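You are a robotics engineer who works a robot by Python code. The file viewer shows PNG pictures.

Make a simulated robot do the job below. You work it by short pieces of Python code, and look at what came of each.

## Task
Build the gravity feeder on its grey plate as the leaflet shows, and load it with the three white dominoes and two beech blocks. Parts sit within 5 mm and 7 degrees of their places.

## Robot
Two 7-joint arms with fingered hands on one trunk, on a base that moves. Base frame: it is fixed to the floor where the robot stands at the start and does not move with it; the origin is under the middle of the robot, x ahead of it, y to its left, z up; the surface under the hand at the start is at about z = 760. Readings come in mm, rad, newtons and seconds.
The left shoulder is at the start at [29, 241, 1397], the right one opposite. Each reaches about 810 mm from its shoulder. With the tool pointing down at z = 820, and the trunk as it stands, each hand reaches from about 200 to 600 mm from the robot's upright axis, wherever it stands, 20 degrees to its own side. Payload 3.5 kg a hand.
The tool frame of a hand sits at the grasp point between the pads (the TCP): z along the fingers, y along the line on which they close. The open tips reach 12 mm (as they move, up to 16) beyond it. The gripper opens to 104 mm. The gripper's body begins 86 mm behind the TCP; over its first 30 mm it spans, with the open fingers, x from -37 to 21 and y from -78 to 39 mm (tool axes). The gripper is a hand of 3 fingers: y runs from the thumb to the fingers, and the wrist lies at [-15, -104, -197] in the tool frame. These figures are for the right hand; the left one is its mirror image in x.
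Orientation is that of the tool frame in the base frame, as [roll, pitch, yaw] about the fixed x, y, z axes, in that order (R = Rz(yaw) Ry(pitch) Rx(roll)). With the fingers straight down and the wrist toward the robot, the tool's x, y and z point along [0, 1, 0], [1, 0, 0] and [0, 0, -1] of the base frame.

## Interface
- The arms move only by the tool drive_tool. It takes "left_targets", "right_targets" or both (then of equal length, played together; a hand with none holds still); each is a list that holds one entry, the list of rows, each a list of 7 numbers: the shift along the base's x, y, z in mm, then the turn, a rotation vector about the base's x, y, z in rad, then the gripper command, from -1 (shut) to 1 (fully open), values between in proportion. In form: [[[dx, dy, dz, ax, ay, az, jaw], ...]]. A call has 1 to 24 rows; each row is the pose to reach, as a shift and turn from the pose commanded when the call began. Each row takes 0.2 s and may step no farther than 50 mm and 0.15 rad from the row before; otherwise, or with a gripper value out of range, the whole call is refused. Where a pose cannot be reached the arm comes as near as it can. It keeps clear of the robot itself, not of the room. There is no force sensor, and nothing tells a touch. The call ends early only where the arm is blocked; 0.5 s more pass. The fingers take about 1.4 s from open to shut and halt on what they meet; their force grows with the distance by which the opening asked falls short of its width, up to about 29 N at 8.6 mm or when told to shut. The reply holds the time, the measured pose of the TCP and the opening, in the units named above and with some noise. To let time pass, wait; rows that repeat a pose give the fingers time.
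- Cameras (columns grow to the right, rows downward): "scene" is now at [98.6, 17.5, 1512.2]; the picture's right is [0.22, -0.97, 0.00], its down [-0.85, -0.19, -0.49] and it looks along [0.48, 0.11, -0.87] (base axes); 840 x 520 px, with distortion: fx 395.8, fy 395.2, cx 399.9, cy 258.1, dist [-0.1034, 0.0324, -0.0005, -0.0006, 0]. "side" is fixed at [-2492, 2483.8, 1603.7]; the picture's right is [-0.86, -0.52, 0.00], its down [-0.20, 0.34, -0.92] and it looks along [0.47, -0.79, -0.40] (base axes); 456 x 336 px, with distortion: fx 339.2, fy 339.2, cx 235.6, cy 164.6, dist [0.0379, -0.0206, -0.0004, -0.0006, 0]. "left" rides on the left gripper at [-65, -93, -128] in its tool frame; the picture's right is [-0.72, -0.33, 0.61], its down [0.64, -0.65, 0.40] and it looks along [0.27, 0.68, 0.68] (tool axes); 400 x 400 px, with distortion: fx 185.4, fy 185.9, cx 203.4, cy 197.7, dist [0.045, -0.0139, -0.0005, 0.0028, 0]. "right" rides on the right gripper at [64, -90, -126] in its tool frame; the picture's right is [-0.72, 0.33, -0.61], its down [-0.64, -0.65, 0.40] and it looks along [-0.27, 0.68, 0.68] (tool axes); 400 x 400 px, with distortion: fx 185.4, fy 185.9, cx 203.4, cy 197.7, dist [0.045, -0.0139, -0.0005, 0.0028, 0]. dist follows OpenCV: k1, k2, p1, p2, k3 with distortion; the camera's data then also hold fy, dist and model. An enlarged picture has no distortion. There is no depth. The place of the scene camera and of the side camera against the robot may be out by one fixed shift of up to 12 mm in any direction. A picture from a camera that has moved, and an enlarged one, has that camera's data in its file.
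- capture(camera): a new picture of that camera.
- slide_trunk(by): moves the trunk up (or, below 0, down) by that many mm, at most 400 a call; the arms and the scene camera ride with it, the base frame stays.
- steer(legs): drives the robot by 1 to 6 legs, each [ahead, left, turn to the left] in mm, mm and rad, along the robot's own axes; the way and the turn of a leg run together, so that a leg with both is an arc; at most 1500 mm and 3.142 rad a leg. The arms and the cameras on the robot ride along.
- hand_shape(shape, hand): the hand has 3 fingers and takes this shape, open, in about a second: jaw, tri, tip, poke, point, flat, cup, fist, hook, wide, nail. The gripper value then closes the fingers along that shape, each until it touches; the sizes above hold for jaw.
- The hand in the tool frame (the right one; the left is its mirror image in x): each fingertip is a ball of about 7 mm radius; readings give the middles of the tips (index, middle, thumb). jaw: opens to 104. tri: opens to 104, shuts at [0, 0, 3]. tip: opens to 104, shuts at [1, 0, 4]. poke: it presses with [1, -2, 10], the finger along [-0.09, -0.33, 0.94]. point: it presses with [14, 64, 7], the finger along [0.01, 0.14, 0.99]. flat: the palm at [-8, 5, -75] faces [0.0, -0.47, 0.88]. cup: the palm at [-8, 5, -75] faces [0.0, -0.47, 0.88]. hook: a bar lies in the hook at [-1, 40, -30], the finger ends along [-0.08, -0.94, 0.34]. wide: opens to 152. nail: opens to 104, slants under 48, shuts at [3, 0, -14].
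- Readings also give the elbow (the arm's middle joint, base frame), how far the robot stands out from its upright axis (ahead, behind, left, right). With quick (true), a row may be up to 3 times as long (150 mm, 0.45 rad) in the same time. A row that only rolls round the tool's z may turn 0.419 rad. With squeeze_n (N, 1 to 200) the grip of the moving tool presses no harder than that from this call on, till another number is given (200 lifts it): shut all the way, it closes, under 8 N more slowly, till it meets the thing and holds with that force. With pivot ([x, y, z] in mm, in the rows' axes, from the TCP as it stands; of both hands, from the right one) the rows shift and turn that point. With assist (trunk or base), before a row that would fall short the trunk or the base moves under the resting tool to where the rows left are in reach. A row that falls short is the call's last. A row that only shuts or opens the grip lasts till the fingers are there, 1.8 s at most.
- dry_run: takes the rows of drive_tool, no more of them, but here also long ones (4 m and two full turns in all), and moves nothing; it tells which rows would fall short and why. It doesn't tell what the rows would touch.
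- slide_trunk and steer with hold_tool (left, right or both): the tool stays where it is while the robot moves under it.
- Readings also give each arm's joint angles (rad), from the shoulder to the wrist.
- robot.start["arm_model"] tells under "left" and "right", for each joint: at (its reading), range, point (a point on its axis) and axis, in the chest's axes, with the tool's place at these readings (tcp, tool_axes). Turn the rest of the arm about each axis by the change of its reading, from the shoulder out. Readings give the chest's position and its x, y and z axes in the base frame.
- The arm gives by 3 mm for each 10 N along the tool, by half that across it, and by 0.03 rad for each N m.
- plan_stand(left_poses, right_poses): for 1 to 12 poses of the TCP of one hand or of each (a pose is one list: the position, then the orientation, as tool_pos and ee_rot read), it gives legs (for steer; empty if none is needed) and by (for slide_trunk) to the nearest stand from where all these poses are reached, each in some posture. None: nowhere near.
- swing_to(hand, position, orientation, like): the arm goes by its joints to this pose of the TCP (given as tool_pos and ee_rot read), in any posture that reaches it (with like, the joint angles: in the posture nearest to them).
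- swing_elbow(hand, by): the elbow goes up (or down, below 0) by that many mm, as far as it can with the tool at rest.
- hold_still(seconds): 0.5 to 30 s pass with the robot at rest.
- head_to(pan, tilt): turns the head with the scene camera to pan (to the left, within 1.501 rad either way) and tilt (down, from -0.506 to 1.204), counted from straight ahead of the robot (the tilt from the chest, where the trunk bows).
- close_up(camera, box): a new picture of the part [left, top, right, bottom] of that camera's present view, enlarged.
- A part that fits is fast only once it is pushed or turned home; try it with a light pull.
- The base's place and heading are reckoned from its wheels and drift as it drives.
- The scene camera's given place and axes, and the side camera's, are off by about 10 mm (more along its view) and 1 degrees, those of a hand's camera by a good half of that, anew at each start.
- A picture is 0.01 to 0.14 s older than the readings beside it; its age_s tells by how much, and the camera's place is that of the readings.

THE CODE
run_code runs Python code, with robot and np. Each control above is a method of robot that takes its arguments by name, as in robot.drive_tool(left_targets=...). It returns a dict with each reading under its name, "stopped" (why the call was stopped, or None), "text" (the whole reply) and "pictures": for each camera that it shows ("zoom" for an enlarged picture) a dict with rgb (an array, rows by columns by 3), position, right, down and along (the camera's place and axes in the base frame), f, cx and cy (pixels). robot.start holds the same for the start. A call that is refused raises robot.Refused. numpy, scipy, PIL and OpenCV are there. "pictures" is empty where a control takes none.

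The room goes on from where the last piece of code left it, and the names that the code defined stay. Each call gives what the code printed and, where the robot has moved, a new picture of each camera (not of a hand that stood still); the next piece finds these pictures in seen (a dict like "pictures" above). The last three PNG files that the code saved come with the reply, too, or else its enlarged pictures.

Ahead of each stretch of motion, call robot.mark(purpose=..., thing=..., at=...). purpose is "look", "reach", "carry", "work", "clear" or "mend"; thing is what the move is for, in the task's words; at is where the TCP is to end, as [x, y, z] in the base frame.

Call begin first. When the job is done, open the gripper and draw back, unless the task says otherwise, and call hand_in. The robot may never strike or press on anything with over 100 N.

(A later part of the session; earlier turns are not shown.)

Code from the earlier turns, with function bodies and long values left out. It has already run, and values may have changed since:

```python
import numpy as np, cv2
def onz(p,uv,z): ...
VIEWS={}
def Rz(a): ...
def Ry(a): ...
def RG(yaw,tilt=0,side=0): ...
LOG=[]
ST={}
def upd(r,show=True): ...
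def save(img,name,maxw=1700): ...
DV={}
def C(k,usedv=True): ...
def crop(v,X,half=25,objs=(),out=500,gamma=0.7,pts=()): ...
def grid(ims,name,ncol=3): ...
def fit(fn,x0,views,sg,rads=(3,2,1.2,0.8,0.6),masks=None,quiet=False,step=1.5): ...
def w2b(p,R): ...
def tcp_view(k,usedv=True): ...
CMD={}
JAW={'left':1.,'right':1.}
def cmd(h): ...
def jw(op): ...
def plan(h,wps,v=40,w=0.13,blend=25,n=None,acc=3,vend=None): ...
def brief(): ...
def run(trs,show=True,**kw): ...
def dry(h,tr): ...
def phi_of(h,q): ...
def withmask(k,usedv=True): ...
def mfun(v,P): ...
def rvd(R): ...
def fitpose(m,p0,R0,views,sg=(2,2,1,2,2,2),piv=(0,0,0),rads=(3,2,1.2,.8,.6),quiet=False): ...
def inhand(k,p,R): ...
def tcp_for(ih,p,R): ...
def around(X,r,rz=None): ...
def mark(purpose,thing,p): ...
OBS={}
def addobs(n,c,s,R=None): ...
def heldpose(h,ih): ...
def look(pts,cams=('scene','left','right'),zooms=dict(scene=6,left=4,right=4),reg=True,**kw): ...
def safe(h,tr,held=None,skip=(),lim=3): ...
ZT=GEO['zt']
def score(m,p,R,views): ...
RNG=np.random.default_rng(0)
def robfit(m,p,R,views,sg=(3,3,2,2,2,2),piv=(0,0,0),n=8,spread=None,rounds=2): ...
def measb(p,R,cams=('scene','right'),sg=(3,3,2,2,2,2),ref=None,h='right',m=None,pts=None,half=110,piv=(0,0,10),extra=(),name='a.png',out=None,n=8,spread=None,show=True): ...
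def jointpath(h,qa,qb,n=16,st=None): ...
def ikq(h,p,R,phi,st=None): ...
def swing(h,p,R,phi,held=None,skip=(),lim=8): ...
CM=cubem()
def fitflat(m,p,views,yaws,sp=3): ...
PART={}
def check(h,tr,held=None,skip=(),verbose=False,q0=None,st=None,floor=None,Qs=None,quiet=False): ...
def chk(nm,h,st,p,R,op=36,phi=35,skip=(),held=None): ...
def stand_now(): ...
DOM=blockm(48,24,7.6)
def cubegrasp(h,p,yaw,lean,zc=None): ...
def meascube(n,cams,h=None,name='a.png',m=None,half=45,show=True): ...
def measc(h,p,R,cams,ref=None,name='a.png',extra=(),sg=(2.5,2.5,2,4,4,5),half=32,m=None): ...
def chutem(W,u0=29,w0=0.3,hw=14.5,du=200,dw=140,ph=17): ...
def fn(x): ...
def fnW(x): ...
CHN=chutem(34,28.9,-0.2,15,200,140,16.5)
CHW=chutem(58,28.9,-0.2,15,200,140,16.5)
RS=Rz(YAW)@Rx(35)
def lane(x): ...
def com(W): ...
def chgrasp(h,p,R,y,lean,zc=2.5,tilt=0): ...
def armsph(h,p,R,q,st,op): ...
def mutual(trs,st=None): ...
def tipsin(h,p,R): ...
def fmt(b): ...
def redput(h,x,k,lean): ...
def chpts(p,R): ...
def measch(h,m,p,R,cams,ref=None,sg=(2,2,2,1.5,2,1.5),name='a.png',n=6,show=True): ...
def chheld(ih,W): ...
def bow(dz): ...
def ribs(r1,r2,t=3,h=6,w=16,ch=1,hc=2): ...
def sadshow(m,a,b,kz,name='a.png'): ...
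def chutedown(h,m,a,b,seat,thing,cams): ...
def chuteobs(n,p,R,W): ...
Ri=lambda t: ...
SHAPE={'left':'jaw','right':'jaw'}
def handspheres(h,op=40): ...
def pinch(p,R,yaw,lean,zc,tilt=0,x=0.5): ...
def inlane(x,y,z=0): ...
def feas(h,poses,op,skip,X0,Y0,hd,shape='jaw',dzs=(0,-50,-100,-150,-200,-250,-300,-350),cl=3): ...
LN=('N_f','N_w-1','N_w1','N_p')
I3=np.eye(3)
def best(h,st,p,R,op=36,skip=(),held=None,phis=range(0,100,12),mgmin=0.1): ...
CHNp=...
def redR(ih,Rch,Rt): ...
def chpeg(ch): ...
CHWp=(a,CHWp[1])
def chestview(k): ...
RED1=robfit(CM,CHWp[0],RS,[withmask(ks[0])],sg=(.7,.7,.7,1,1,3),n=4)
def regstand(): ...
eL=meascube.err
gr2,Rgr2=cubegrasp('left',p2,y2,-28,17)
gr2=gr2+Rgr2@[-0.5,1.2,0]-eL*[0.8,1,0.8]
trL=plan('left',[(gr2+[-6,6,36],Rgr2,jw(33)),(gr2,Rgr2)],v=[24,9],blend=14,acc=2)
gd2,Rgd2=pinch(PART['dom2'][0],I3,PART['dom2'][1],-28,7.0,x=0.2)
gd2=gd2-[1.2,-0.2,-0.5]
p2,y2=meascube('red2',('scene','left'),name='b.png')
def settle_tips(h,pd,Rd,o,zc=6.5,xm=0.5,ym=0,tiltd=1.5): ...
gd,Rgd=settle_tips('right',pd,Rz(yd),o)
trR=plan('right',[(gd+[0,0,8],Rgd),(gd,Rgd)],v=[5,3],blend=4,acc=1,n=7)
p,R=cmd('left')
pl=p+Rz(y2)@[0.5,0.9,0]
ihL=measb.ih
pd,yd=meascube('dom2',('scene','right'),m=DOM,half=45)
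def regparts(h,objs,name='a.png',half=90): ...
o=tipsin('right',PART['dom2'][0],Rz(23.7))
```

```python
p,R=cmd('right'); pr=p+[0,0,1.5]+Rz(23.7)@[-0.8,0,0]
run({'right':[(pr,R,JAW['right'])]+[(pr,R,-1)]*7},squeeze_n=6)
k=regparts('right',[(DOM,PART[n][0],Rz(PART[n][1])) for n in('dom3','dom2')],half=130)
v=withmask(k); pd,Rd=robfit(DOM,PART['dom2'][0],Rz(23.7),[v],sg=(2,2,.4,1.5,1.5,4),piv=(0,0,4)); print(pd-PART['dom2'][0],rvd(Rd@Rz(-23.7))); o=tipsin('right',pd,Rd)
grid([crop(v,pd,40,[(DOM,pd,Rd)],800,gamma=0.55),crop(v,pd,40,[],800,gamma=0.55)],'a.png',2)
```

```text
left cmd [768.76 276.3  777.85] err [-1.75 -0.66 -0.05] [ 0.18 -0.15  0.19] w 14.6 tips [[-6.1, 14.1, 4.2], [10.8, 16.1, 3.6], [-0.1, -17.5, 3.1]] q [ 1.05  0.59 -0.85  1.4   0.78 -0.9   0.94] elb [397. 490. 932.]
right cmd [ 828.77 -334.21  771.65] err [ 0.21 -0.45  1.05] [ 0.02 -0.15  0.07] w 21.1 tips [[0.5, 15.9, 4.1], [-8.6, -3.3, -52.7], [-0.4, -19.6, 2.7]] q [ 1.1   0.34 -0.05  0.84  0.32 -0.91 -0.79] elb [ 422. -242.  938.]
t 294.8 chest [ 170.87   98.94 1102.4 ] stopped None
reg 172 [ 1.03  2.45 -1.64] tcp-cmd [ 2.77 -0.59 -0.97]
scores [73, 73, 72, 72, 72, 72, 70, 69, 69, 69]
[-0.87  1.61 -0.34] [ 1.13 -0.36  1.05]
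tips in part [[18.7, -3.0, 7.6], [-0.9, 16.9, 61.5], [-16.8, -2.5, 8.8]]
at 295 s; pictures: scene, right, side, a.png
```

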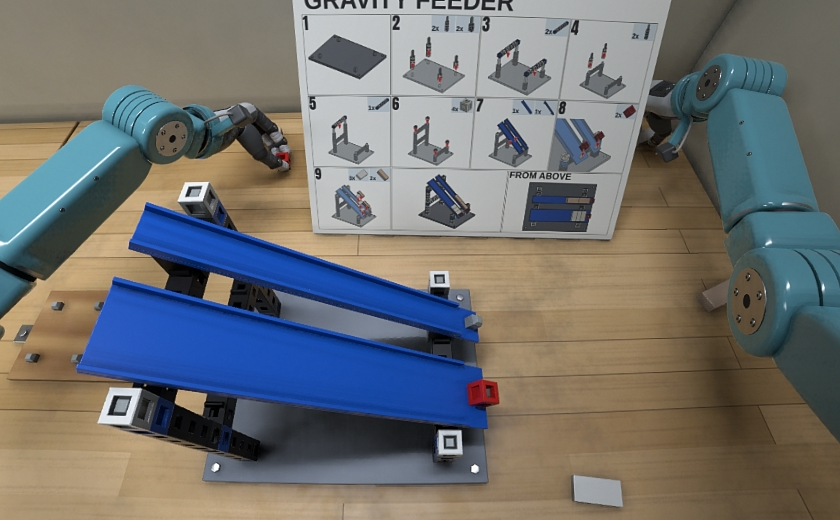

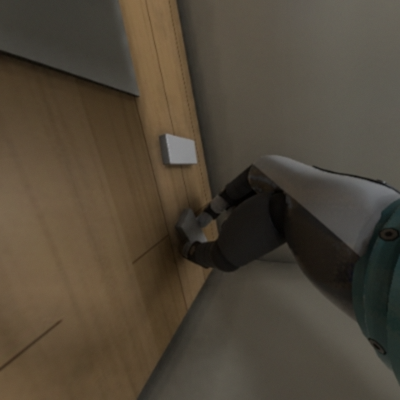

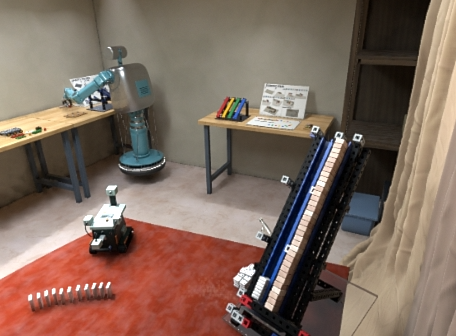

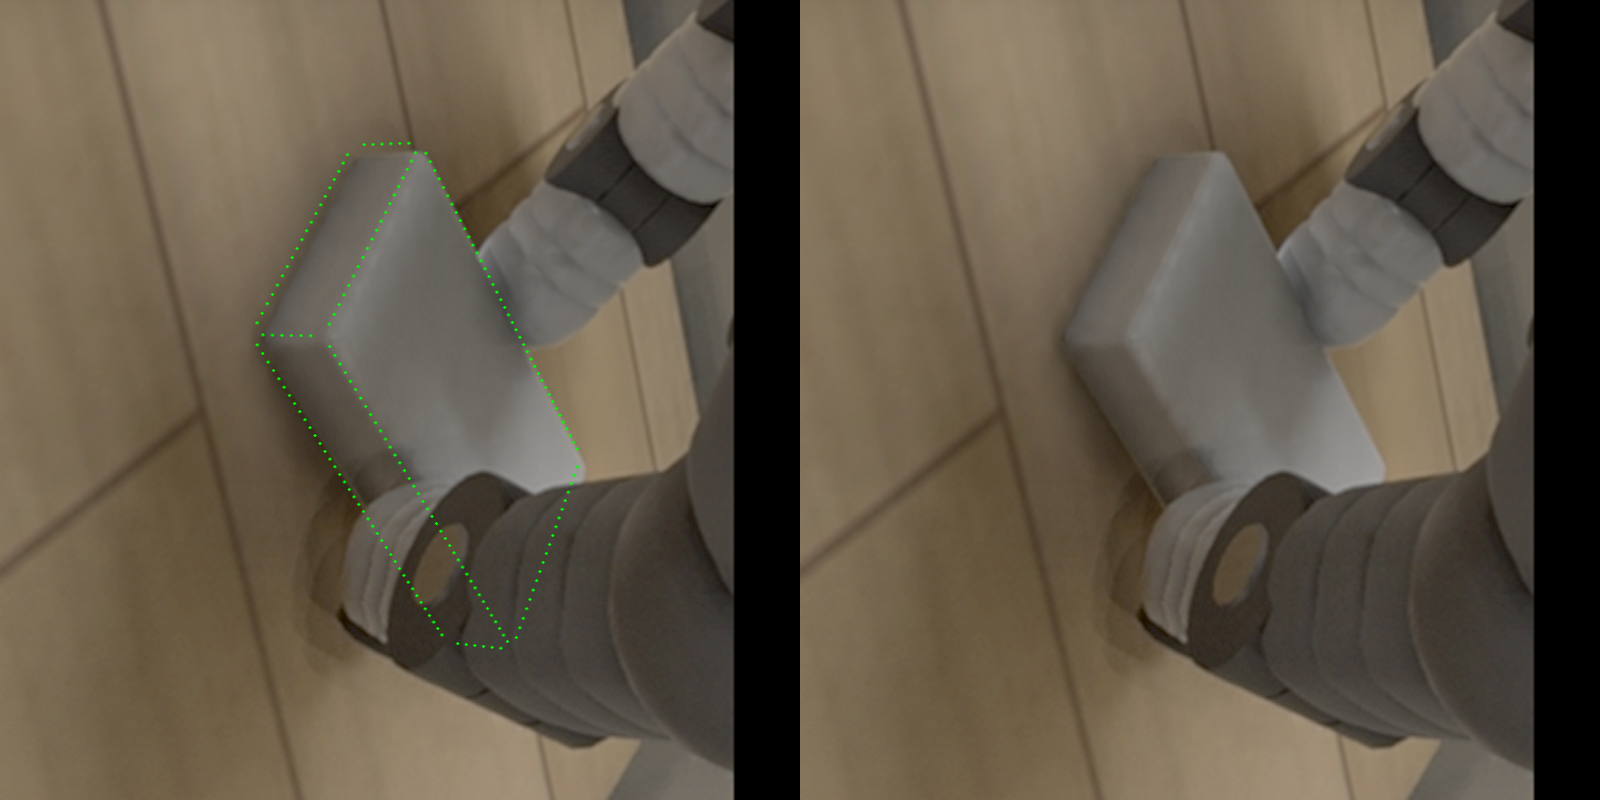

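```python
ihR=inhand(k,pd,Rd); OBS.pop('dom2'); OBS.pop('red2')
p,R=cmd('right'); pl,Rl=cmd('left'); mark('carry','domino',(684,-299,860))
trR=plan('right',[(p+[0,0,20],R)],v=5,acc=2); trL=plan('left',[(pl+[-3,3,30],Rl)],v=8,acc=2,n=len(trR)); run({'right':trR,'left':trL})
k=look(around(heldpose('right',ihR)[0],35,20),('right',),reg=False)[0]; v=withmask(k,False); t=tcp_view(k,False)
pd,Rd=robfit(DOM,t[0]+t[1]@ihR[0],t[1]@ihR[1],[v],sg=(1,1,1,8,3,4),piv=(0,0,7)); print(rvd(Rd@Rz(-23.7))); o=tipsin('right',pd,Rd)
grid([crop(v,pd,40,[(DOM,pd,Rd)],800,gamma=0.55),crop(v,pd,40,[],800,gamma=0.55)],'a.png',2)
```

```text
left cmd [765.76 279.3  807.85] err [-2.2  -1.5  -0.95] [ 0.22 -0.04  0.14] w 16.9 tips [[-6.1, 14.1, 4.2], [10.8, 16.1, 3.6], [-0.1, -17.5, 3.1]] q [ 1.08  0.62 -0.83  1.47  0.79 -0.97  0.96] elb [397. 494. 942.]
right cmd [ 828.77 -334.21  791.65] err [-1.28 -1.06  1.15] [ 0.02 -0.15  0.07] w 21.1 tips [[0.9, 15.9, 3.5], [-9.3, -3.4, -54.4], [-0.1, -19.2, 3.1]] q [ 1.1   0.35 -0.05  0.9   0.32 -0.97 -0.78] elb [ 423. -244.  938.]
t 296.1 chest [ 171.27   98.89 1102.4 ] stopped None
scores [66, 65, 65, 65, 64, 64, 64, 64, 62, 61]
[-1.    0.19 -1.1 ]
tips in part [[18.6, -0.3, 8.8], [-3.2, 16.6, 64.1], [-16.5, -1.8, 8.2]]
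at 296 s; pictures: scene, right, left, side, a.png
```

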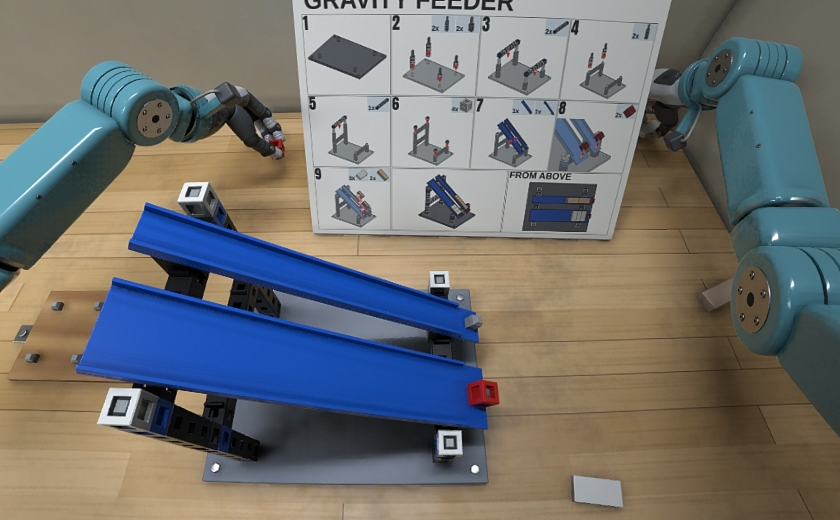

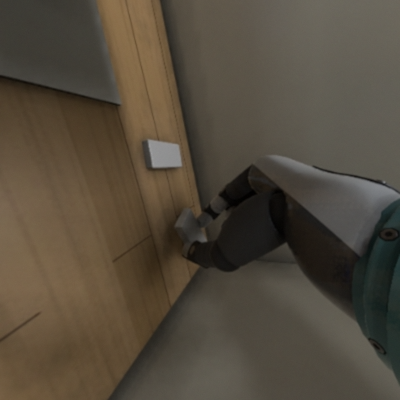

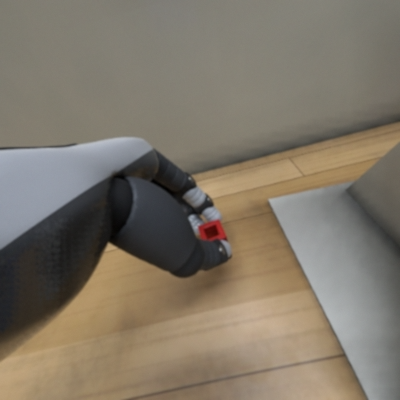

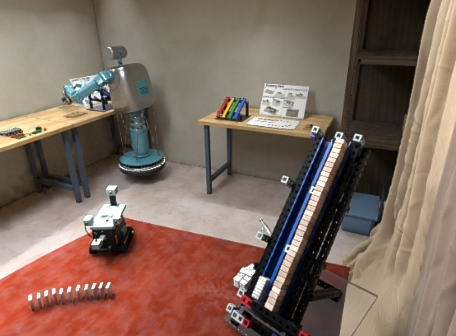

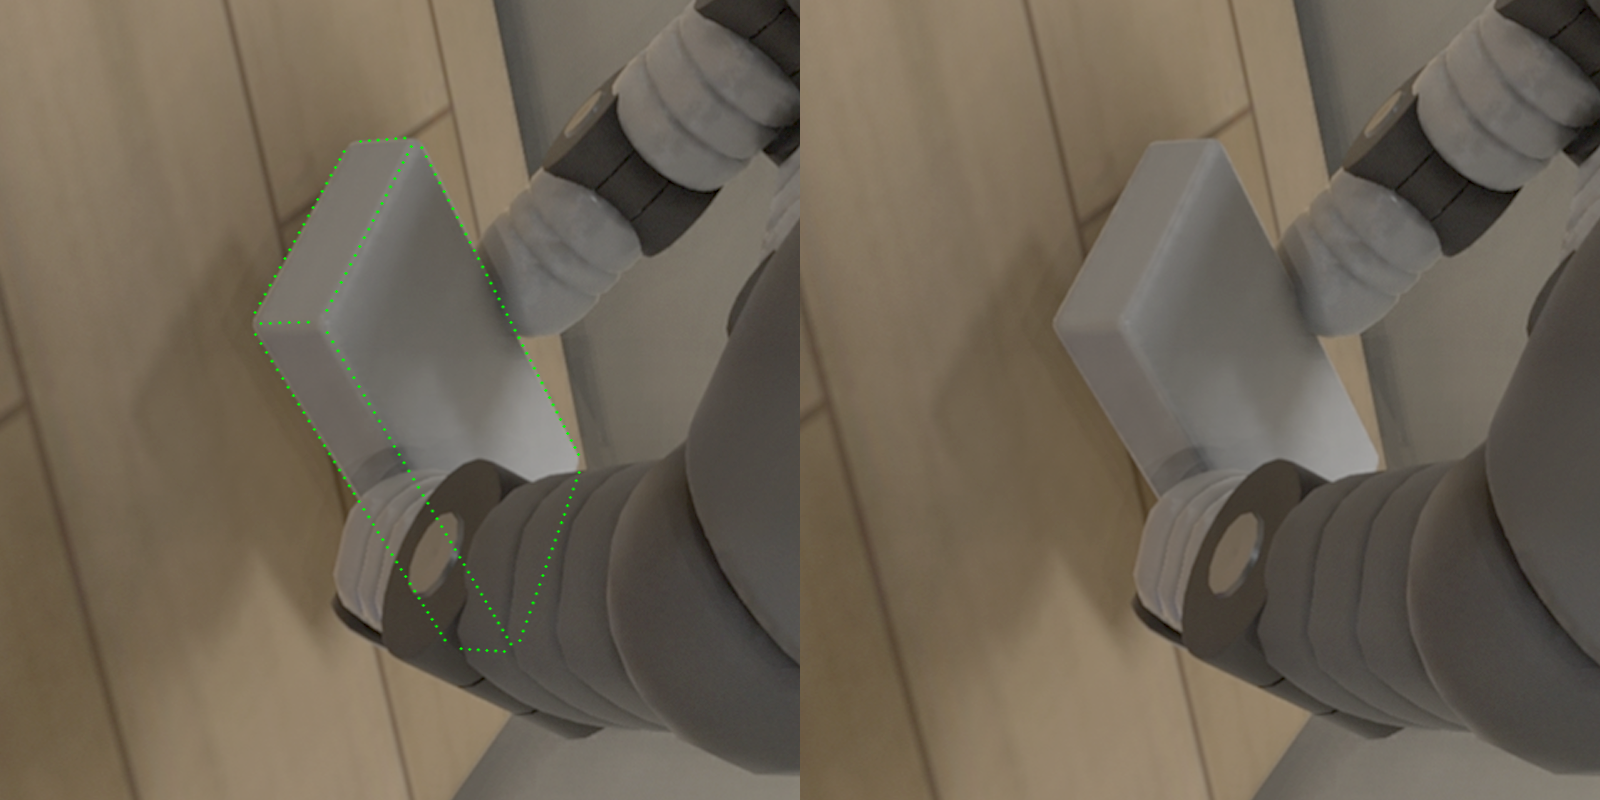

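```python
ihR=(t[1].T@(pd-t[0]),t[1].T@Rd); ihR0=ihR; print(ihR[0])
def domheld(ih): return ([ih[0]+ih[1]@[x,y,3.8] for x in(-8,8) for y in(-20,0,20)],4.5)
heldR=domheld(ihR); heldL=([ihL[0]+ihL[1]@[0,0,10]],13)
p,R=cmd('right'); pl,Rl=cmd('left')
trR=plan('right',[((650,-298,793),R)],v=22,acc=3); safe('right',trR,heldR)
trL=plan('left',[((640,335,870),Rl)],v=20,acc=3,n=len(trR)); safe('left',trL,heldL)
run({'right':trR,'left':trL},show=False)
pl0=cmd('left'); mark('carry','red cube',pl0[0]+[0,0,194])
r=upd(robot.slide_trunk(by=194,hold_tool='right'),False); CMD['left']=w2b(pl0[0]+[0,0,194],pl0[1]); brief(); print(stand_now(),[phi_of(h,ST[h+'_joint angles']) for h in('left','right')])
def domcheck(name='a.png',cams=('right',)):
    global ihR
    ks=look(around(heldpose('right',ihR)[0],35,20),cams,reg=len(cams)>1); vs=[withmask(k) for k in ks]; t=tcp_view(ks[-1])
    pd,Rd=robfit(DOM,t[0]+t[1]@ihR[0],t[1]@ihR[1],vs,sg=(1,1,1,5,3,3),piv=(0,0,7),n=6); ihR=(t[1].T@(pd-t[0]),t[1].T@Rd); print('ih',ihR[0],rvd(ihR[1]@ihR0[1].T)); o=tipsin('right',pd,Rd)
    grid([crop(v,pd,40,[(DOM,pd,Rd)],800,gamma=0.55) for v in vs],name,len(vs)); return pd,Rd
pd,Rd=domcheck(cams=('scene','right'))
```

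```text
[ 5.25 -3.01 10.32]
11 rows, end phi 19 q [ 0.43  0.42  0.12  1.95  0.33 -1.37 -0.55] {'reach': (39.24, 0), 'mg': (0.57, 10), 'leaf': (27.94, 0), 'back': (30.23, 0), 'table': (8.01, 10), 'dom3': (44.06, 1)}
11 rows, end phi 67 q [ 0.87  1.08 -0.67  2.09  0.92 -1.07  1.18] {'mg': (0.43, 10), 'table': (29.63, 0), 'be2': (40.75, 0)}
left cmd [ 640.  335. 1064.] err [-0.99  0.06 -1.6 ] [ 0.03  0.04 -0.09] w 16.7 tips [[-6.1, 14.1, 4.2], [10.8, 16.1, 3.6], [-0.1, -17.5, 3.1]] q [ 0.74  0.84 -0.55  1.85  0.9  -1.17  0.96] elb [ 288.  551. 1142.]
right cmd [ 650. -298.  793.] err [-0.53 -0.09 -1.  ] [ 0.02 -0.15  0.07] w 0.2 tips [[0.8, 5.3, 3.4], [-9.8, -2.6, -57.4], [-0.1, -6.3, 2.7]] q [ 0.37  0.28  0.02  1.15  0.27 -0.66 -0.71] elb [ 248. -222. 1030.]
t 302.2 chest [ 113.99   99.56 1294.6 ] stopped None
(91.5, 99.7, -0.28, -102.4) [np.float64(55.406252356882895), np.float64(17.528681848286546)]
pnp sw377 1800 [ 0.01  0.03 -0.08 -0.01  0.    0.  ] sd [0.19 0.15 0.12] med 0.16
pnp rw379 746 [-0.52 -0.49 -0.25 -0.11 -0.02 -0.02] sd [0.03 0.07 0.06] med 0.34
scores [29, 28, 27, 27, 27, 27, 27, 26, 25, 24]
ih [ 5.13 -4.01 10.12] [ 5.01  1.76 -3.18]
tips in part [[8.1, -0.4, 9.2], [-8.2, 19.5, 65.8], [-3.5, -1.0, 8.6]]
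at 302 s; pictures: scene, right, left, side, a.png
```

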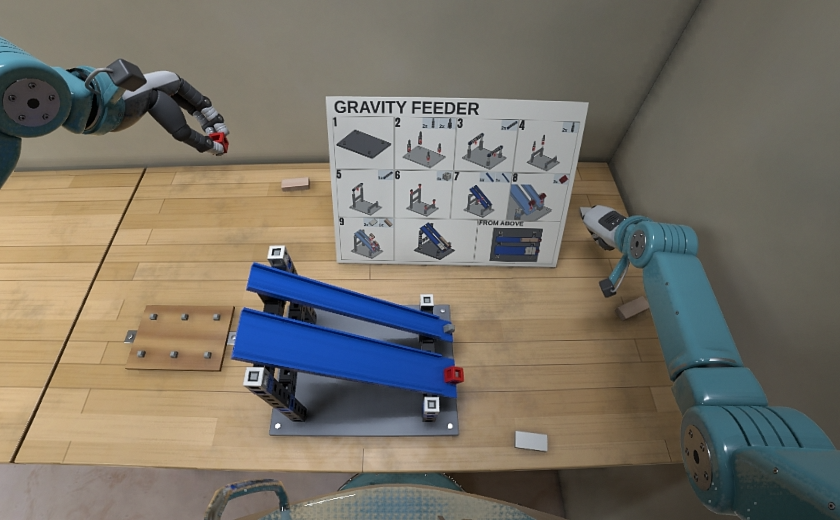

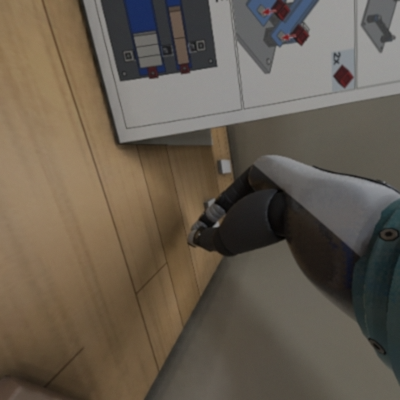

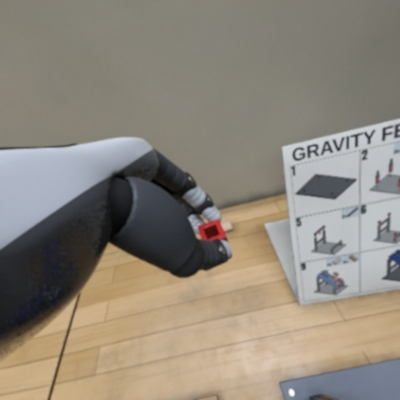

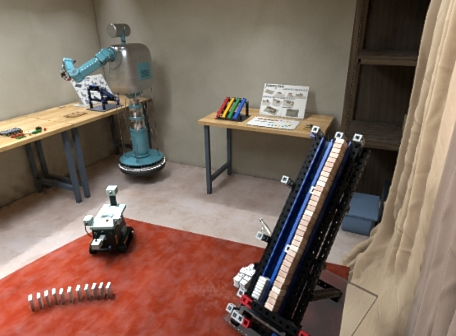

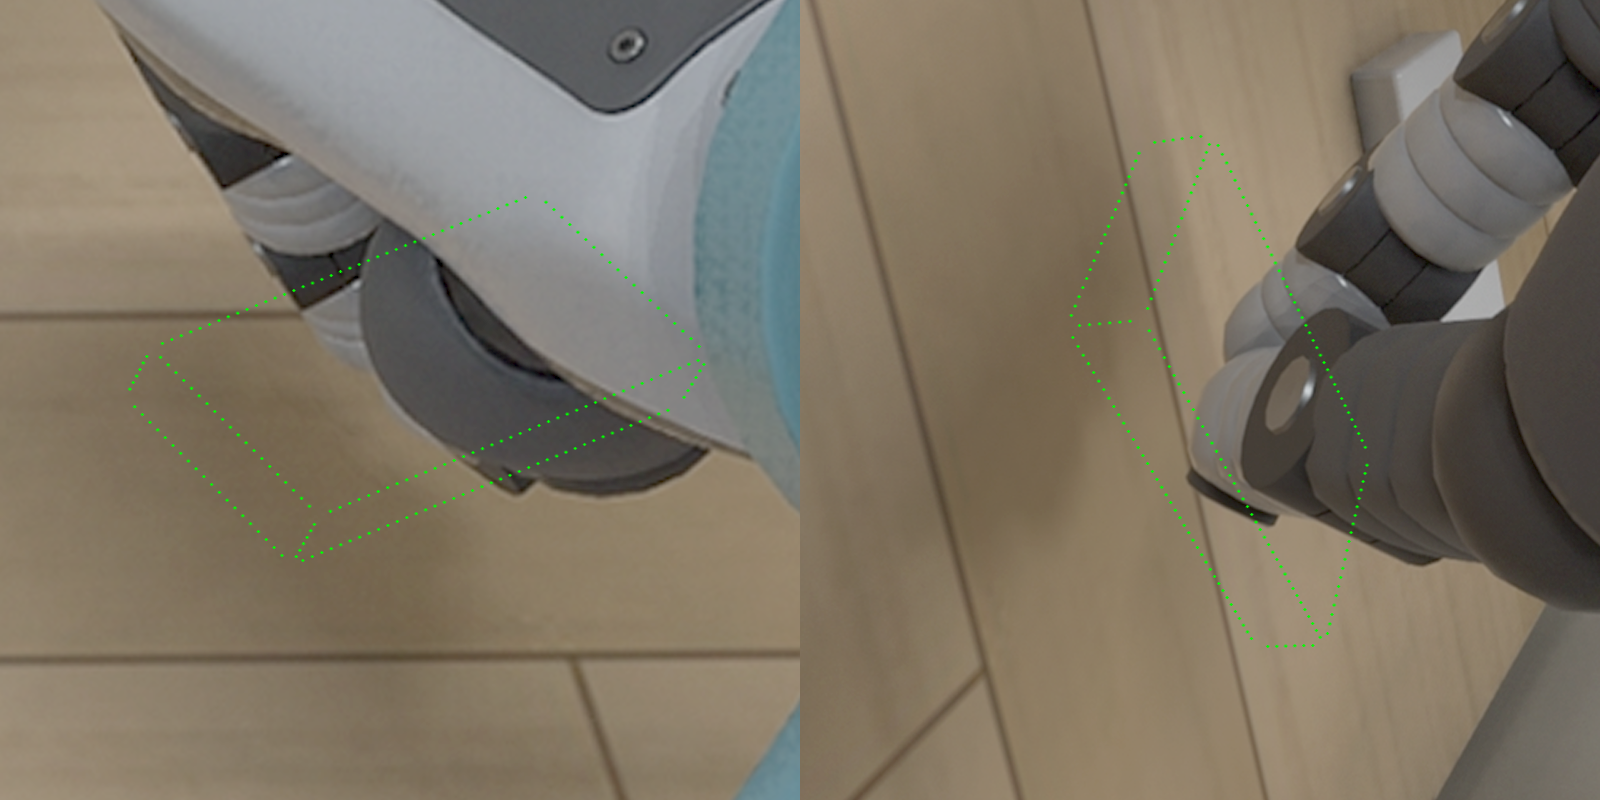

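```python
print([(L['time_s'],L['right_gripper_width']) for L in LOG[-5:]])
k=look([[x,y,765] for x in(740,890) for y in(-395,-230)],('right',))[0]; v=C(k)
grid([crop(v,[825,-310,765],110,[(DOM,PART['dom2'][0],Rz(23.7)),(DOM,PART['dom3'][0],Rz(PART['dom3'][1]))],850,gamma=0.5)],'a.png',1)
ks=look([[x,y,765] for x in(700,890) for y in(-395,-230)],('scene',)); save(VIEWS[ks[0]]['rgb'],'b.png')
```

```text
[(292.5, 38.2), (294.8, 21.1), (296.1, 21.1), (298.8, 0.2), (302.2, 0.2)]
at 302 s; pictures: a.png, b.png
```

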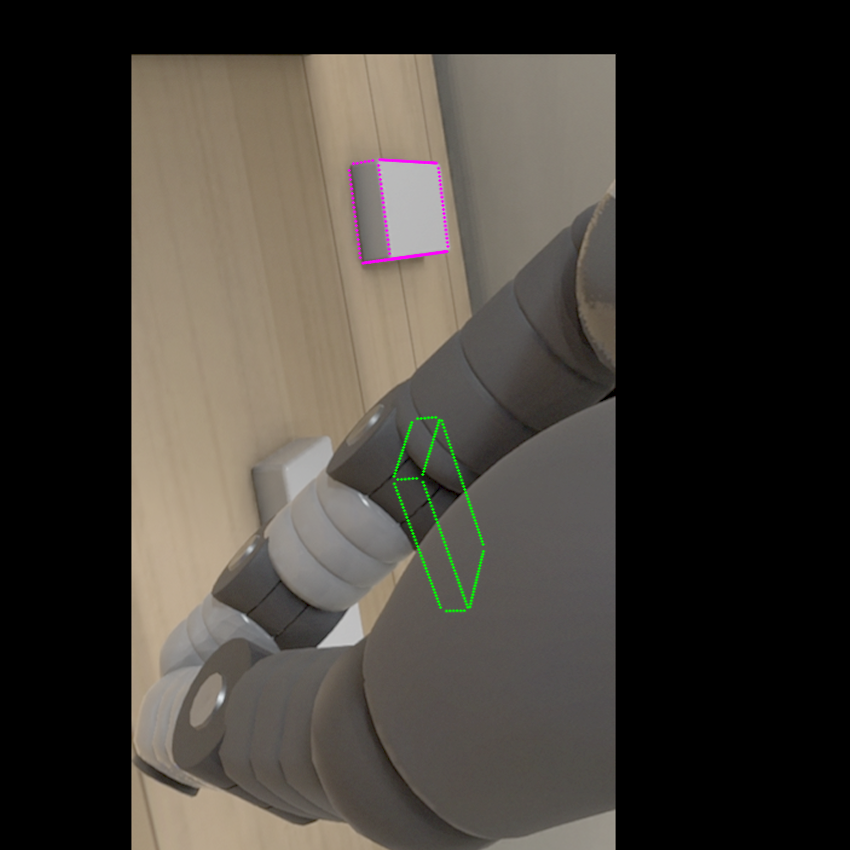

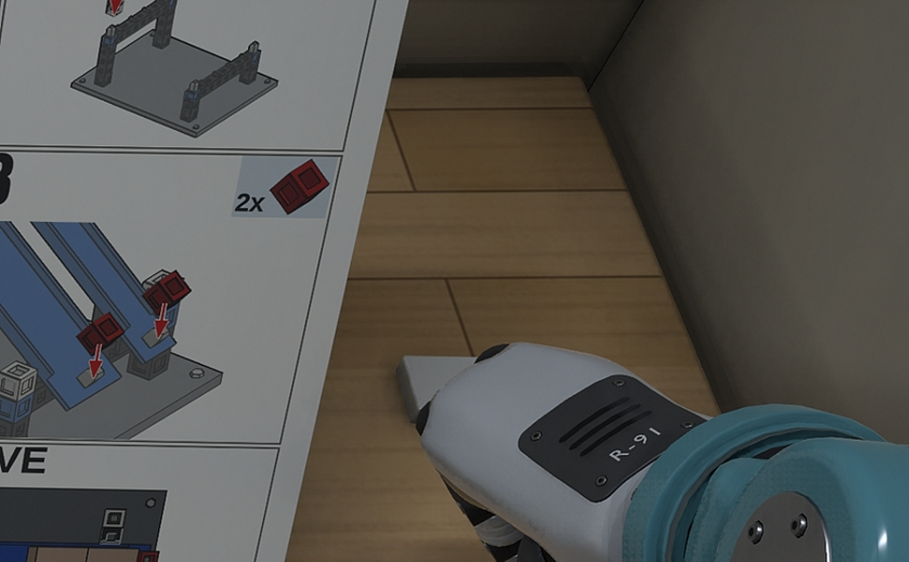

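```python
print(onz(C(ks[0]),(403,357),ZT+7.6))
mark('mend','domino',(735,-310,775))
r=upd(robot.hand_shape(shape='nail',hand='right'),False); SHAPE['right']='nail'; JAW['right']=1.0; brief()
c0=onz(C(ks[0]),(403,357),ZT+7.6); PART['dom2']=(np.array([c0[0]-12,c0[1]-24,ZT]),0.)
ks=look(around(PART['dom2'][0],45,15),('scene','right')); vs=[withmask(k) for k in ks]
pd,yd=fitflat(DOM,PART['dom2'][0],vs,[-5,0,5],sp=2.5); print(pd,yd); PART['dom2']=(pd,yd)
grid([crop(v,pd,60,[(DOM,pd,Rz(yd))],800,gamma=0.55) for v in vs],'a.png',2)
```

```text
[ 755.59 -292.61  767.38]
left cmd [ 640.  335. 1064.] err [-1.57 -0.57 -2.1 ] [ 0.05 -0.07 -0.09] w 16.7 tips [[-6.1, 14.1, 4.2], [10.8, 16.1, 3.6], [-0.1, -17.5, 3.1]] q [ 0.74  0.84 -0.55  1.85  0.9  -1.17  0.96] elb [ 288.  551. 1142.]
right cmd [ 650. -298.  793.] err [-0.57 -0.38 -0.6 ] [ 0.02 -0.15  0.07] w 93.5 tips [[0.9, 53.3, 3.6], [-9.1, -4.1, -49.3], [1.1, -54.3, 2.9]] q [ 0.37  0.28  0.02  1.15  0.27 -0.66 -0.71] elb [ 248. -222. 1030.]
t 303.1 chest [ 113.99   99.56 1294.6 ] stopped None
pnp sw383 1800 [ 0.04  0.09 -0.08 -0.01 -0.    0.  ] sd [0.19 0.15 0.11] med 0.16
pnp rw385 692 [-0.52 -0.49 -0.23 -0.11 -0.01 -0.01] sd [0.03 0.08 0.07] med 0.32
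[ 743.36 -316.29  759.78] -2.029196987219649
at 303 s; pictures: scene, right, side, a.png
```

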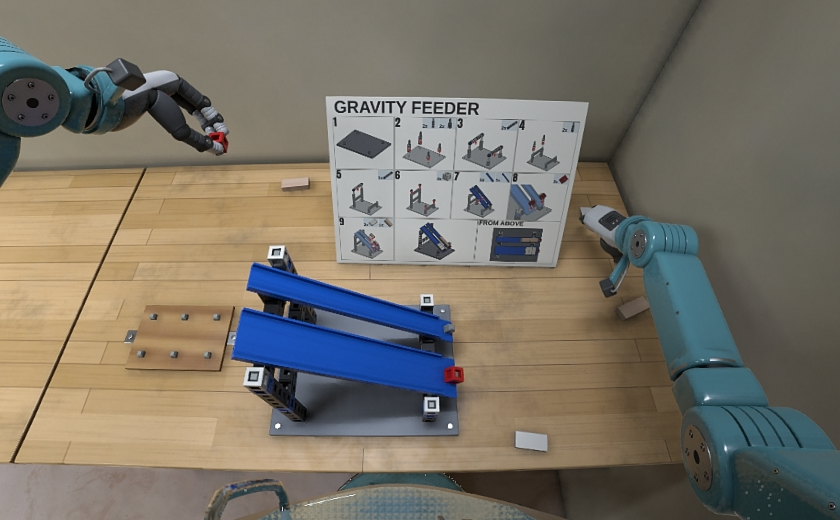

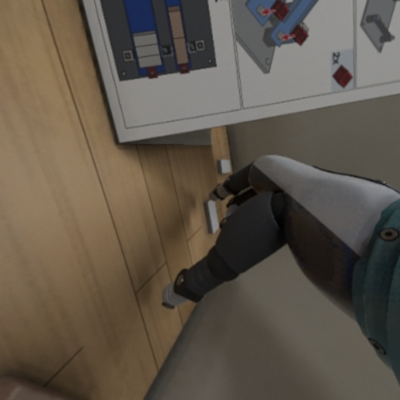

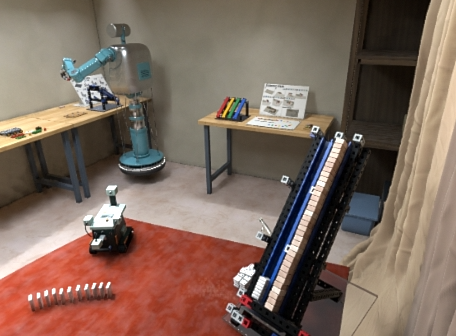

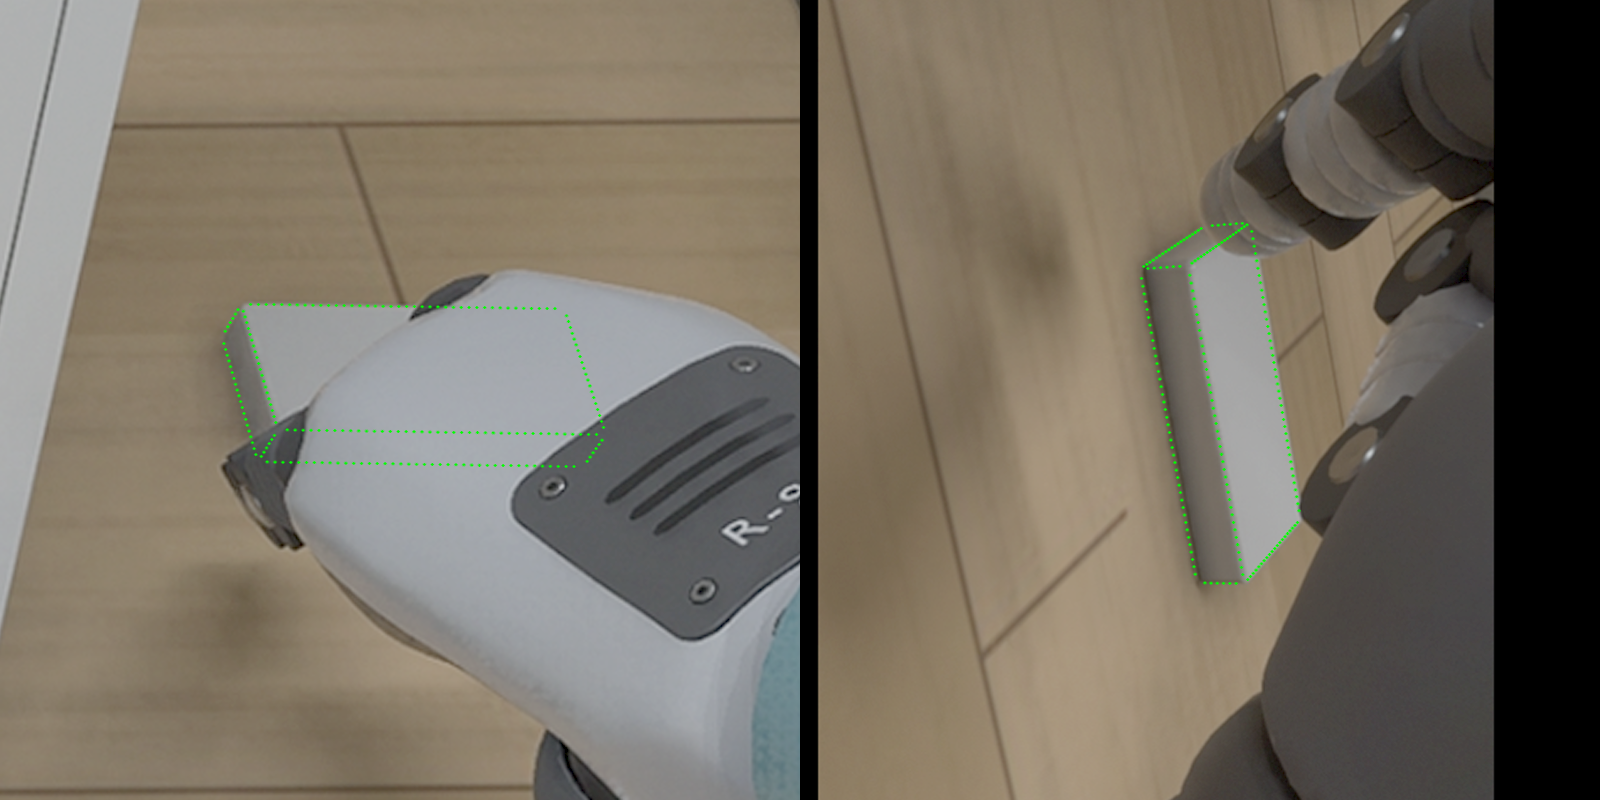

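```python
addobs('dom2',pd+[0,0,3.8],(24,48,7.6),Rz(yd))
ks=look(chpts(*CHNp),('scene',)); vs=[withmask(k) for k in ks]
CHNp=robfit(CHN,*CHNp,vs,sg=(.8,.8,.3,.2,.5,.3),piv=(0,147,0),n=4); print('narrow',CHNp[0]-lane(36),rvd(CHNp[1]@RS.T))
pL,RL=measc('left',*heldpose('left',ihL),('scene','left'),sg=(2,2,2,2,2,4),name='b.png'); ihL=measb.ih; ih0=ihL
RcL=redR(ihL,CHNp[1],RG(0)); pcL,RtL=tcp_for(ihL,CHNp[0],RcL); print(pcL,rvd(RtL@RG(0).T)); nS=CHNp[1][:,2]
trL=plan('left',[((545,200,1030),RG(5,0,-15)),((480,60,925),RG(2,0,0)),(pcL+nS*42+[0,8,8],RtL),(pcL+nS*24,RtL)],v=[34,34,26,10],blend=[70,50,16]); safe('left',trL,heldL); mutual({'left':trL}); dry('left',trL)
```

```text
scores [495, 494, 494, 493, 493, 492, 492, 491]
narrow [-0.06  0.61 -0.3 ] [0.11 0.07 0.5 ]
pnp lw389 1708 [ 0.49  0.92 -1.01 -0.01  0.    0.13] sd [0.18 0.16 0.07] med 0.18
scores [158, 157, 157, 157, 157, 152, 149, 149, 149, 148]
part-ref [ 1.35  1.24 -1.06] [0.71 0.87 1.03]
tcp-cmd [-2.32  0.4  -1.49] inhand [ 7.93  3.5  15.4 ] [28.35  2.08 -1.78]
[455.54  12.58 843.37] [ 6.76 -2.41  1.22]
18 rows, end phi 46 q [ 0.7  -0.15 -1.48  1.45 -0.08 -1.7   1.43] {'mg': (0.23, 11), 'chest': (21.17, 17), 'NL': (43.43, 17), 'FR': (32.15, 17), 'lobeam': (31.01, 17), 'NLp': (8.72, 17), 'topbeam': (19.06, 17), 'capN': (4.59, 17), 'capF': (44.53, 5), 'capFR': (30.99, 17), 'N_f': (19.9, 17), 'N_w-1': (19.61, 17), 'N_w1': (19.54, 17), 'N_p': (3.45, 17), 'W_f': (1.58, 13), 'W_w-1': (-2.34, 13), 'W_w1': (34.66, 17), 'W_p': (36.02, 17), 'redW': (31.52, 17)}
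Traceback (most recent call last):
  File "code184", line 6, in <module>
    trL=plan('left',[((545,200,1030),RG(5,0,-15)),((480,60,925),RG(2,0,0)),(pcL+nS*42+[0,8,8],RtL),(pcL+nS*24,RtL)],v=[34,34,26,10],blend=[70,50,16]); safe('left',trL,heldL); mutual({'left':trL}); dry('left',trL)
                                                                                                                                                       ~~~~^^^^^^^^^^^^^^^^^^
  File "code58", line 9, in safe
    if bad: raise RuntimeError(('unsafe',bad))
            ^^^^^^^^^^^^^^^^^^^^^^^^^^^^^^^^^^
RuntimeError: ('unsafe', {'W_f': (1.58, 13), 'W_w-1': (-2.34, 13)})
at 303 s; pictures: b.png
```

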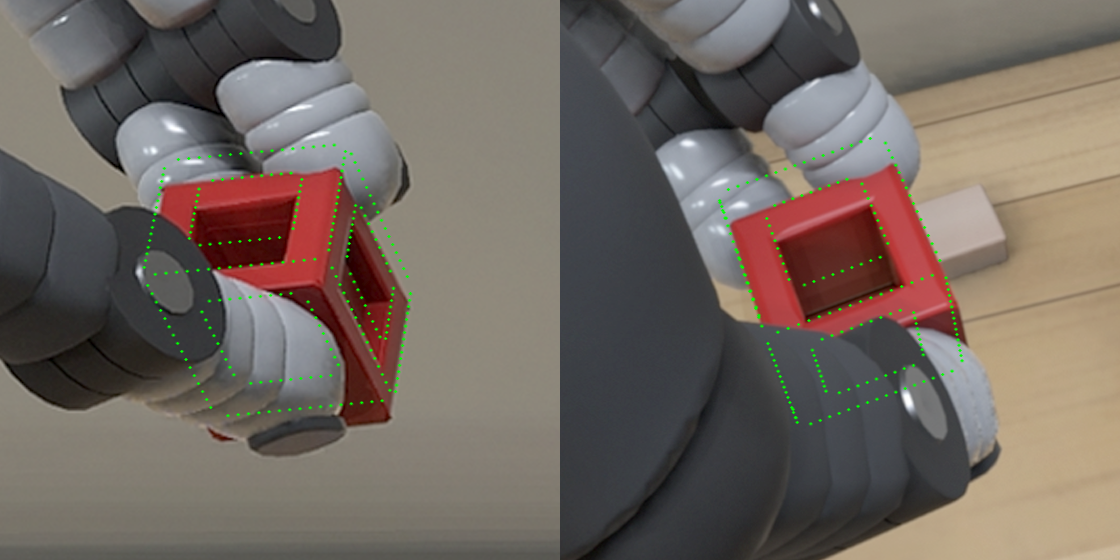

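```python
ks=measb.ks; vs=[withmask(k) for k in ks]; t=tcp_view(ks[1]); ihp=(np.array([8.01,-0.23,15.84]),ihL[1])
pL,RL=robfit(CM,t[0]+t[1]@ihp[0],t[1]@ihp[1],vs,sg=(1.2,1.2,1.2,2,2,3),piv=(0,0,10),n=12); ihL=inhand(ks[1],pL,RL); ih0=ihL; print(ihL[0],rvd(RG(0)@ihL[1]))
grid([crop(v,pL+RL@[0,0,10],25,[(CM,pL,RL)],560) for v in vs],'a.png',2)
RcL=redR(ihL,CHNp[1],RG(0)); pcL,RtL=tcp_for(ihL,CHNp[0],RcL); print(pcL,rvd(RtL@RG(0).T)); st=stand_now()
for ph in(50,60,70,80,90):
    chk(f'{ph}','left',st,pcL,RtL,30,ph,skip=LN)
q0=np.array(ST['left_joint angles'])
for ph in(65,75):
    qb=ikq('left',pcL+nS*40+[0,8,12],RtL,ph); trj,Qs=jointpath('left',q0,qb,n=24); check('left',trj,heldL,Qs=Qs)
print(np.array([t[0] for t in trj[::2]]).round())
```

```text
scores [190, 190, 189, 189, 188, 188, 188, 188, 188, 188]
[ 8.1  -0.78 15.23] [28.44  2.04 -1.85]
[459.84  12.54 843.39] [ 6.67 -2.4   1.29]
50         [ 0.72 -0.1  -1.53  1.44 -0.04 -1.65  1.48] {'mg': np.float64(0.3), 'chest': 31, 'NL': 44, 'FR': 9, 'lobeam': 11, 'NLp': 10, 'topbeam': 20, 'capN': 6, 'capFR': 9, 'W_f': 1, 'W_w-1': -2, 'W_w1': 14, 'W_p': 24, 'redW': 20}
60         [ 0.84 -0.1  -1.65  1.44  0.1  -1.65  1.6 ] {'mg': np.float64(0.3), 'FR': 9, 'lobeam': 11, 'NLp': 25, 'topbeam': 37, 'capN': 22, 'capFR': 9, 'W_f': 9, 'W_w-1': 4, 'W_w1': 14, 'W_p': 24, 'redW': 20}
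70         [ 0.95 -0.12 -1.78  1.44  0.23 -1.63  1.72] {'mg': np.float64(0.28), 'FR': 9, 'lobeam': 11, 'capN': 43, 'capFR': 9, 'W_f': 16, 'W_w-1': 22, 'W_w1': 14, 'W_p': 24, 'redW': 20}
80         [ 1.05 -0.15 -1.9   1.44  0.36 -1.59  1.83] {'mg': np.float64(0.25), 'FR': 9, 'lobeam': 11, 'capFR': 9, 'W_f': 16, 'W_w1': 14, 'W_p': 24, 'redW': 20}
90         [ 1.16 -0.19 -2.01  1.44  0.49 -1.54  1.94] {'mg': np.float64(0.21), 'FR': 9, 'lobeam': 11, 'capFR': 9, 'W_f': 16, 'W_w1': 14, 'W_p': 24, 'redW': 20}
24 rows, end phi 65 q [ 0.95 -0.15 -1.67  1.5   0.22 -1.74  1.63] {'mg': (0.25, 23), 'FR': (15.44, 18), 'lobeam': (27.96, 19), 'FLp': (41.54, 8), 'topbeam': (41.9, 8), 'capF': (35.42, 8), 'capFR': (13.46, 18), 'N_f': (11.04, 18), 'N_w-1': (26.39, 20), 'N_w1': (5.61, 18), 'N_p': (17.77, 21), 'W_f': (29.16, 21), 'W_w-1': (24.47, 21), 'W_w1': (38.09, 21)}
24 rows, end phi 75 q [ 1.07 -0.17 -1.78  1.5   0.37 -1.7   1.75] {'mg': (0.24, 23), 'FR': (22.83, 18), 'lobeam': (33.73, 19), 'capF': (43.42, 7), 'capFR': (20.92, 18), 'N_f': (18.58, 17), 'N_w-1': (28.08, 20), 'N_w1': (12.45, 17), 'N_p': (19.63, 21)}
[[ 639.  335. 1063.]
 [ 629.  293. 1028.]
 [ 616.  251.  998.]
 [ 599.  210.  972.]
 [ 580.  172.  950.]
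 [ 559.  138.  931.]
 [ 539.  107.  916.]
 [ 519.   80.  904.]
 [ 500.   57.  894.]
 [ 485.   38.  888.]
 [ 472.   20.  886.]
 [ 463.    5.  886.]]
at 303 s; pictures: a.png
```

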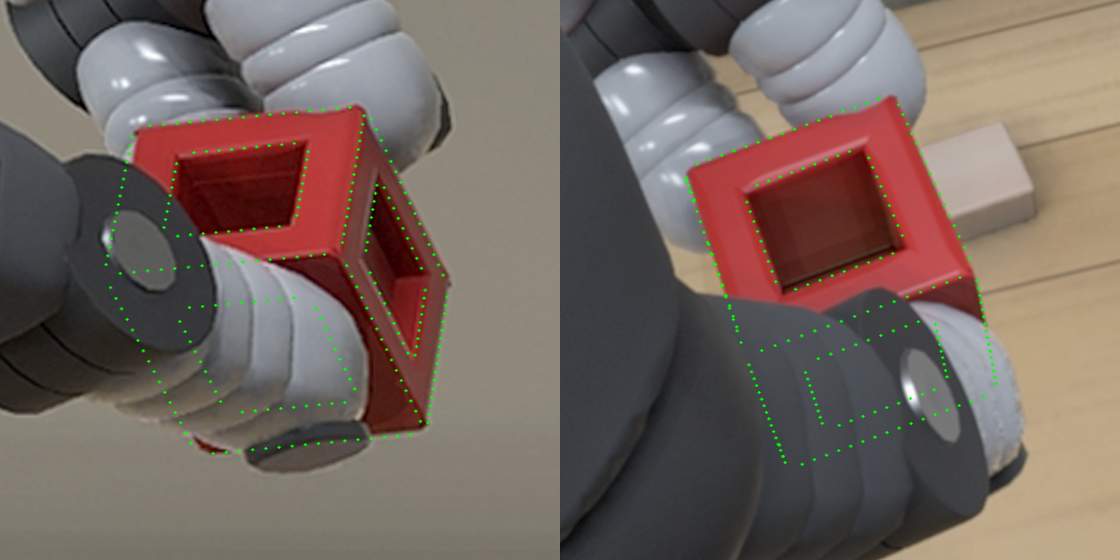

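```python
heldL=([ihL[0]+ihL[1]@[0,0,10]],13)
mark('carry','red cube',pcL+nS*24); swing('left',pcL+nS*42+[0,14,34],RtL,82,heldL,lim=12)
trL=plan('left',[(pcL+nS*36+[0,2,3],RtL),(pcL+nS*24,RtL)],v=[14,8],blend=10,acc=2); safe('left',trL,heldL,lim=2)
pr,Rr=cmd('right'); run({'left':trL,'right':[(pr,Rr,jw(34))]*len(trL)}); print(phi_of('left',ST['left_joint angles']))
def redmeas(ch,show=True):
    k2=look(around(heldpose('left',ih0)[0],32),('left',))[0]; t=tcp_view(k2); pL1,RL1=t[0]+t[1]@ih0[0],t[1]@ih0[1]
    p_,R_=fitpose(CM,pL1,RL1,[withmask(k2)],sg=(.4,.4,.4,.7,.7,1.5),piv=(0,0,10),rads=(1,.8,.6),quiet=True)
    kk=look([ch[0]+ch[1]@[x,y,0] for x in(-80,25) for y in(-20,140)],('left',))[0]; v=withmask(kk)
    a,b=fitpose(CHN,*ch,[v],sg=(.6,.6,.3,.05,.3,.2),piv=(0,0,0),rads=(1.5,1,.6),quiet=True)
    print('cube',ch[1].T@(pL1-ch[0]),ch[1].T@(p_-ch[0]),rvd(ch[1].T@R_@RcL.T@ch[1]),'chute',ch[1].T@(a-ch[0]))
    grid([crop(v,ch[0]+ch[1]@[-20,20,0],70,[(CHN,*ch),(CHW,*CHWp),(CM,*RED1)],850),crop(C(k2),pL1+RL1@[0,0,15],22,[(CM,p_,R_),chpeg(ch)],850,gamma=0.5)],'a.png',2); return p_,R_,a
pm,Rm,a=redmeas(CHNp)
```

```text
16 rows, end phi 82 q [ 1.19 -0.16 -1.82  1.58  0.49 -1.72  1.82] {'mg': (0.24, 15), 'N_f': (43.75, 11), 'N_w1': (36.9, 11)}
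left cmd [459.95   2.38 911.74] err [-0.81  0.71 -0.54] [ 0.17 -0.01 -0.12] w 16.6 tips [[-5.5, 14.2, 4.3], [11.3, 15.8, 2.4], [-0.1, -17.5, 3.1]] q [ 1.05 -0.14 -1.7   1.58  0.33 -1.78  1.69] elb [ 377.  269. 1129.]
right cmd [ 650. -298.  793.] err [-0.33 -0.11 -0.5 ] [ 0.02 -0.15  0.07] w 98.0 tips [[0.5, 58.1, 1.7], [-9.0, -4.2, -46.9], [0.2, -58.5, 1.6]] q [ 0.38  0.28  0.02  1.14  0.27 -0.66 -0.71] elb [ 248. -222. 1030.]
t 306.0 chest [ 113.63  100.72 1295.4 ] stopped None
phi 70.87287827830116 [628.0, 240.0, 300.0, 433.0]
6 rows, end phi 71 q [ 0.98 -0.17 -1.77  1.43  0.28 -1.66  1.72] {'mg': (0.23, 3), 'FR': (30.05, 5), 'lobeam': (31.39, 5), 'capFR': (29.35, 5), 'N_f': (20.4, 5), 'N_w-1': (21.31, 5), 'N_w1': (19.52, 5), 'N_p': (3.95, 5), 'W_f': (38.56, 5), 'W_w-1': (33.41, 5), 'W_w1': (35.82, 5), 'W_p': (39.25, 5), 'redW': (34.74, 5)}
left cmd [459.9   -1.26 863.02] err [ 0.26 -1.02 -0.42] [ 0.06 -0.01 -0.12] w 16.0 tips [[-5.5, 13.9, 4.0], [11.3, 15.9, 3.6], [0.6, -16.3, 3.3]] q [ 0.85 -0.14 -1.63  1.44  0.11 -1.68  1.58] elb [ 344.  266. 1087.]
right cmd [ 650. -298.  793.] err [ 0.05 -1.07 -0.3 ] [ 0.02 -0.15  0.07] w 36.5 tips [[2.5, 23.8, -13.9], [-9.0, -3.7, -47.4], [1.2, -26.1, -15.0]] q [ 0.37  0.28  0.02  1.15  0.27 -0.66 -0.71] elb [ 248. -222. 1030.]
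t 307.9 chest [ 113.44  100.74 1295.4 ] stopped None
59.18772557013881
pnp lw391 1520 [ 0.09 -0.43 -0.43  0.11 -0.01  0.06] sd [0.07 0.11 0.16] med 0.19
cube [-0.35  0.05 23.38] [-0.55  0.2  23.17] [ 0.01 -0.29 -0.39] chute [ 0.25 -0.01  0.02]
at 308 s; pictures: scene, right, left, side, a.png
```

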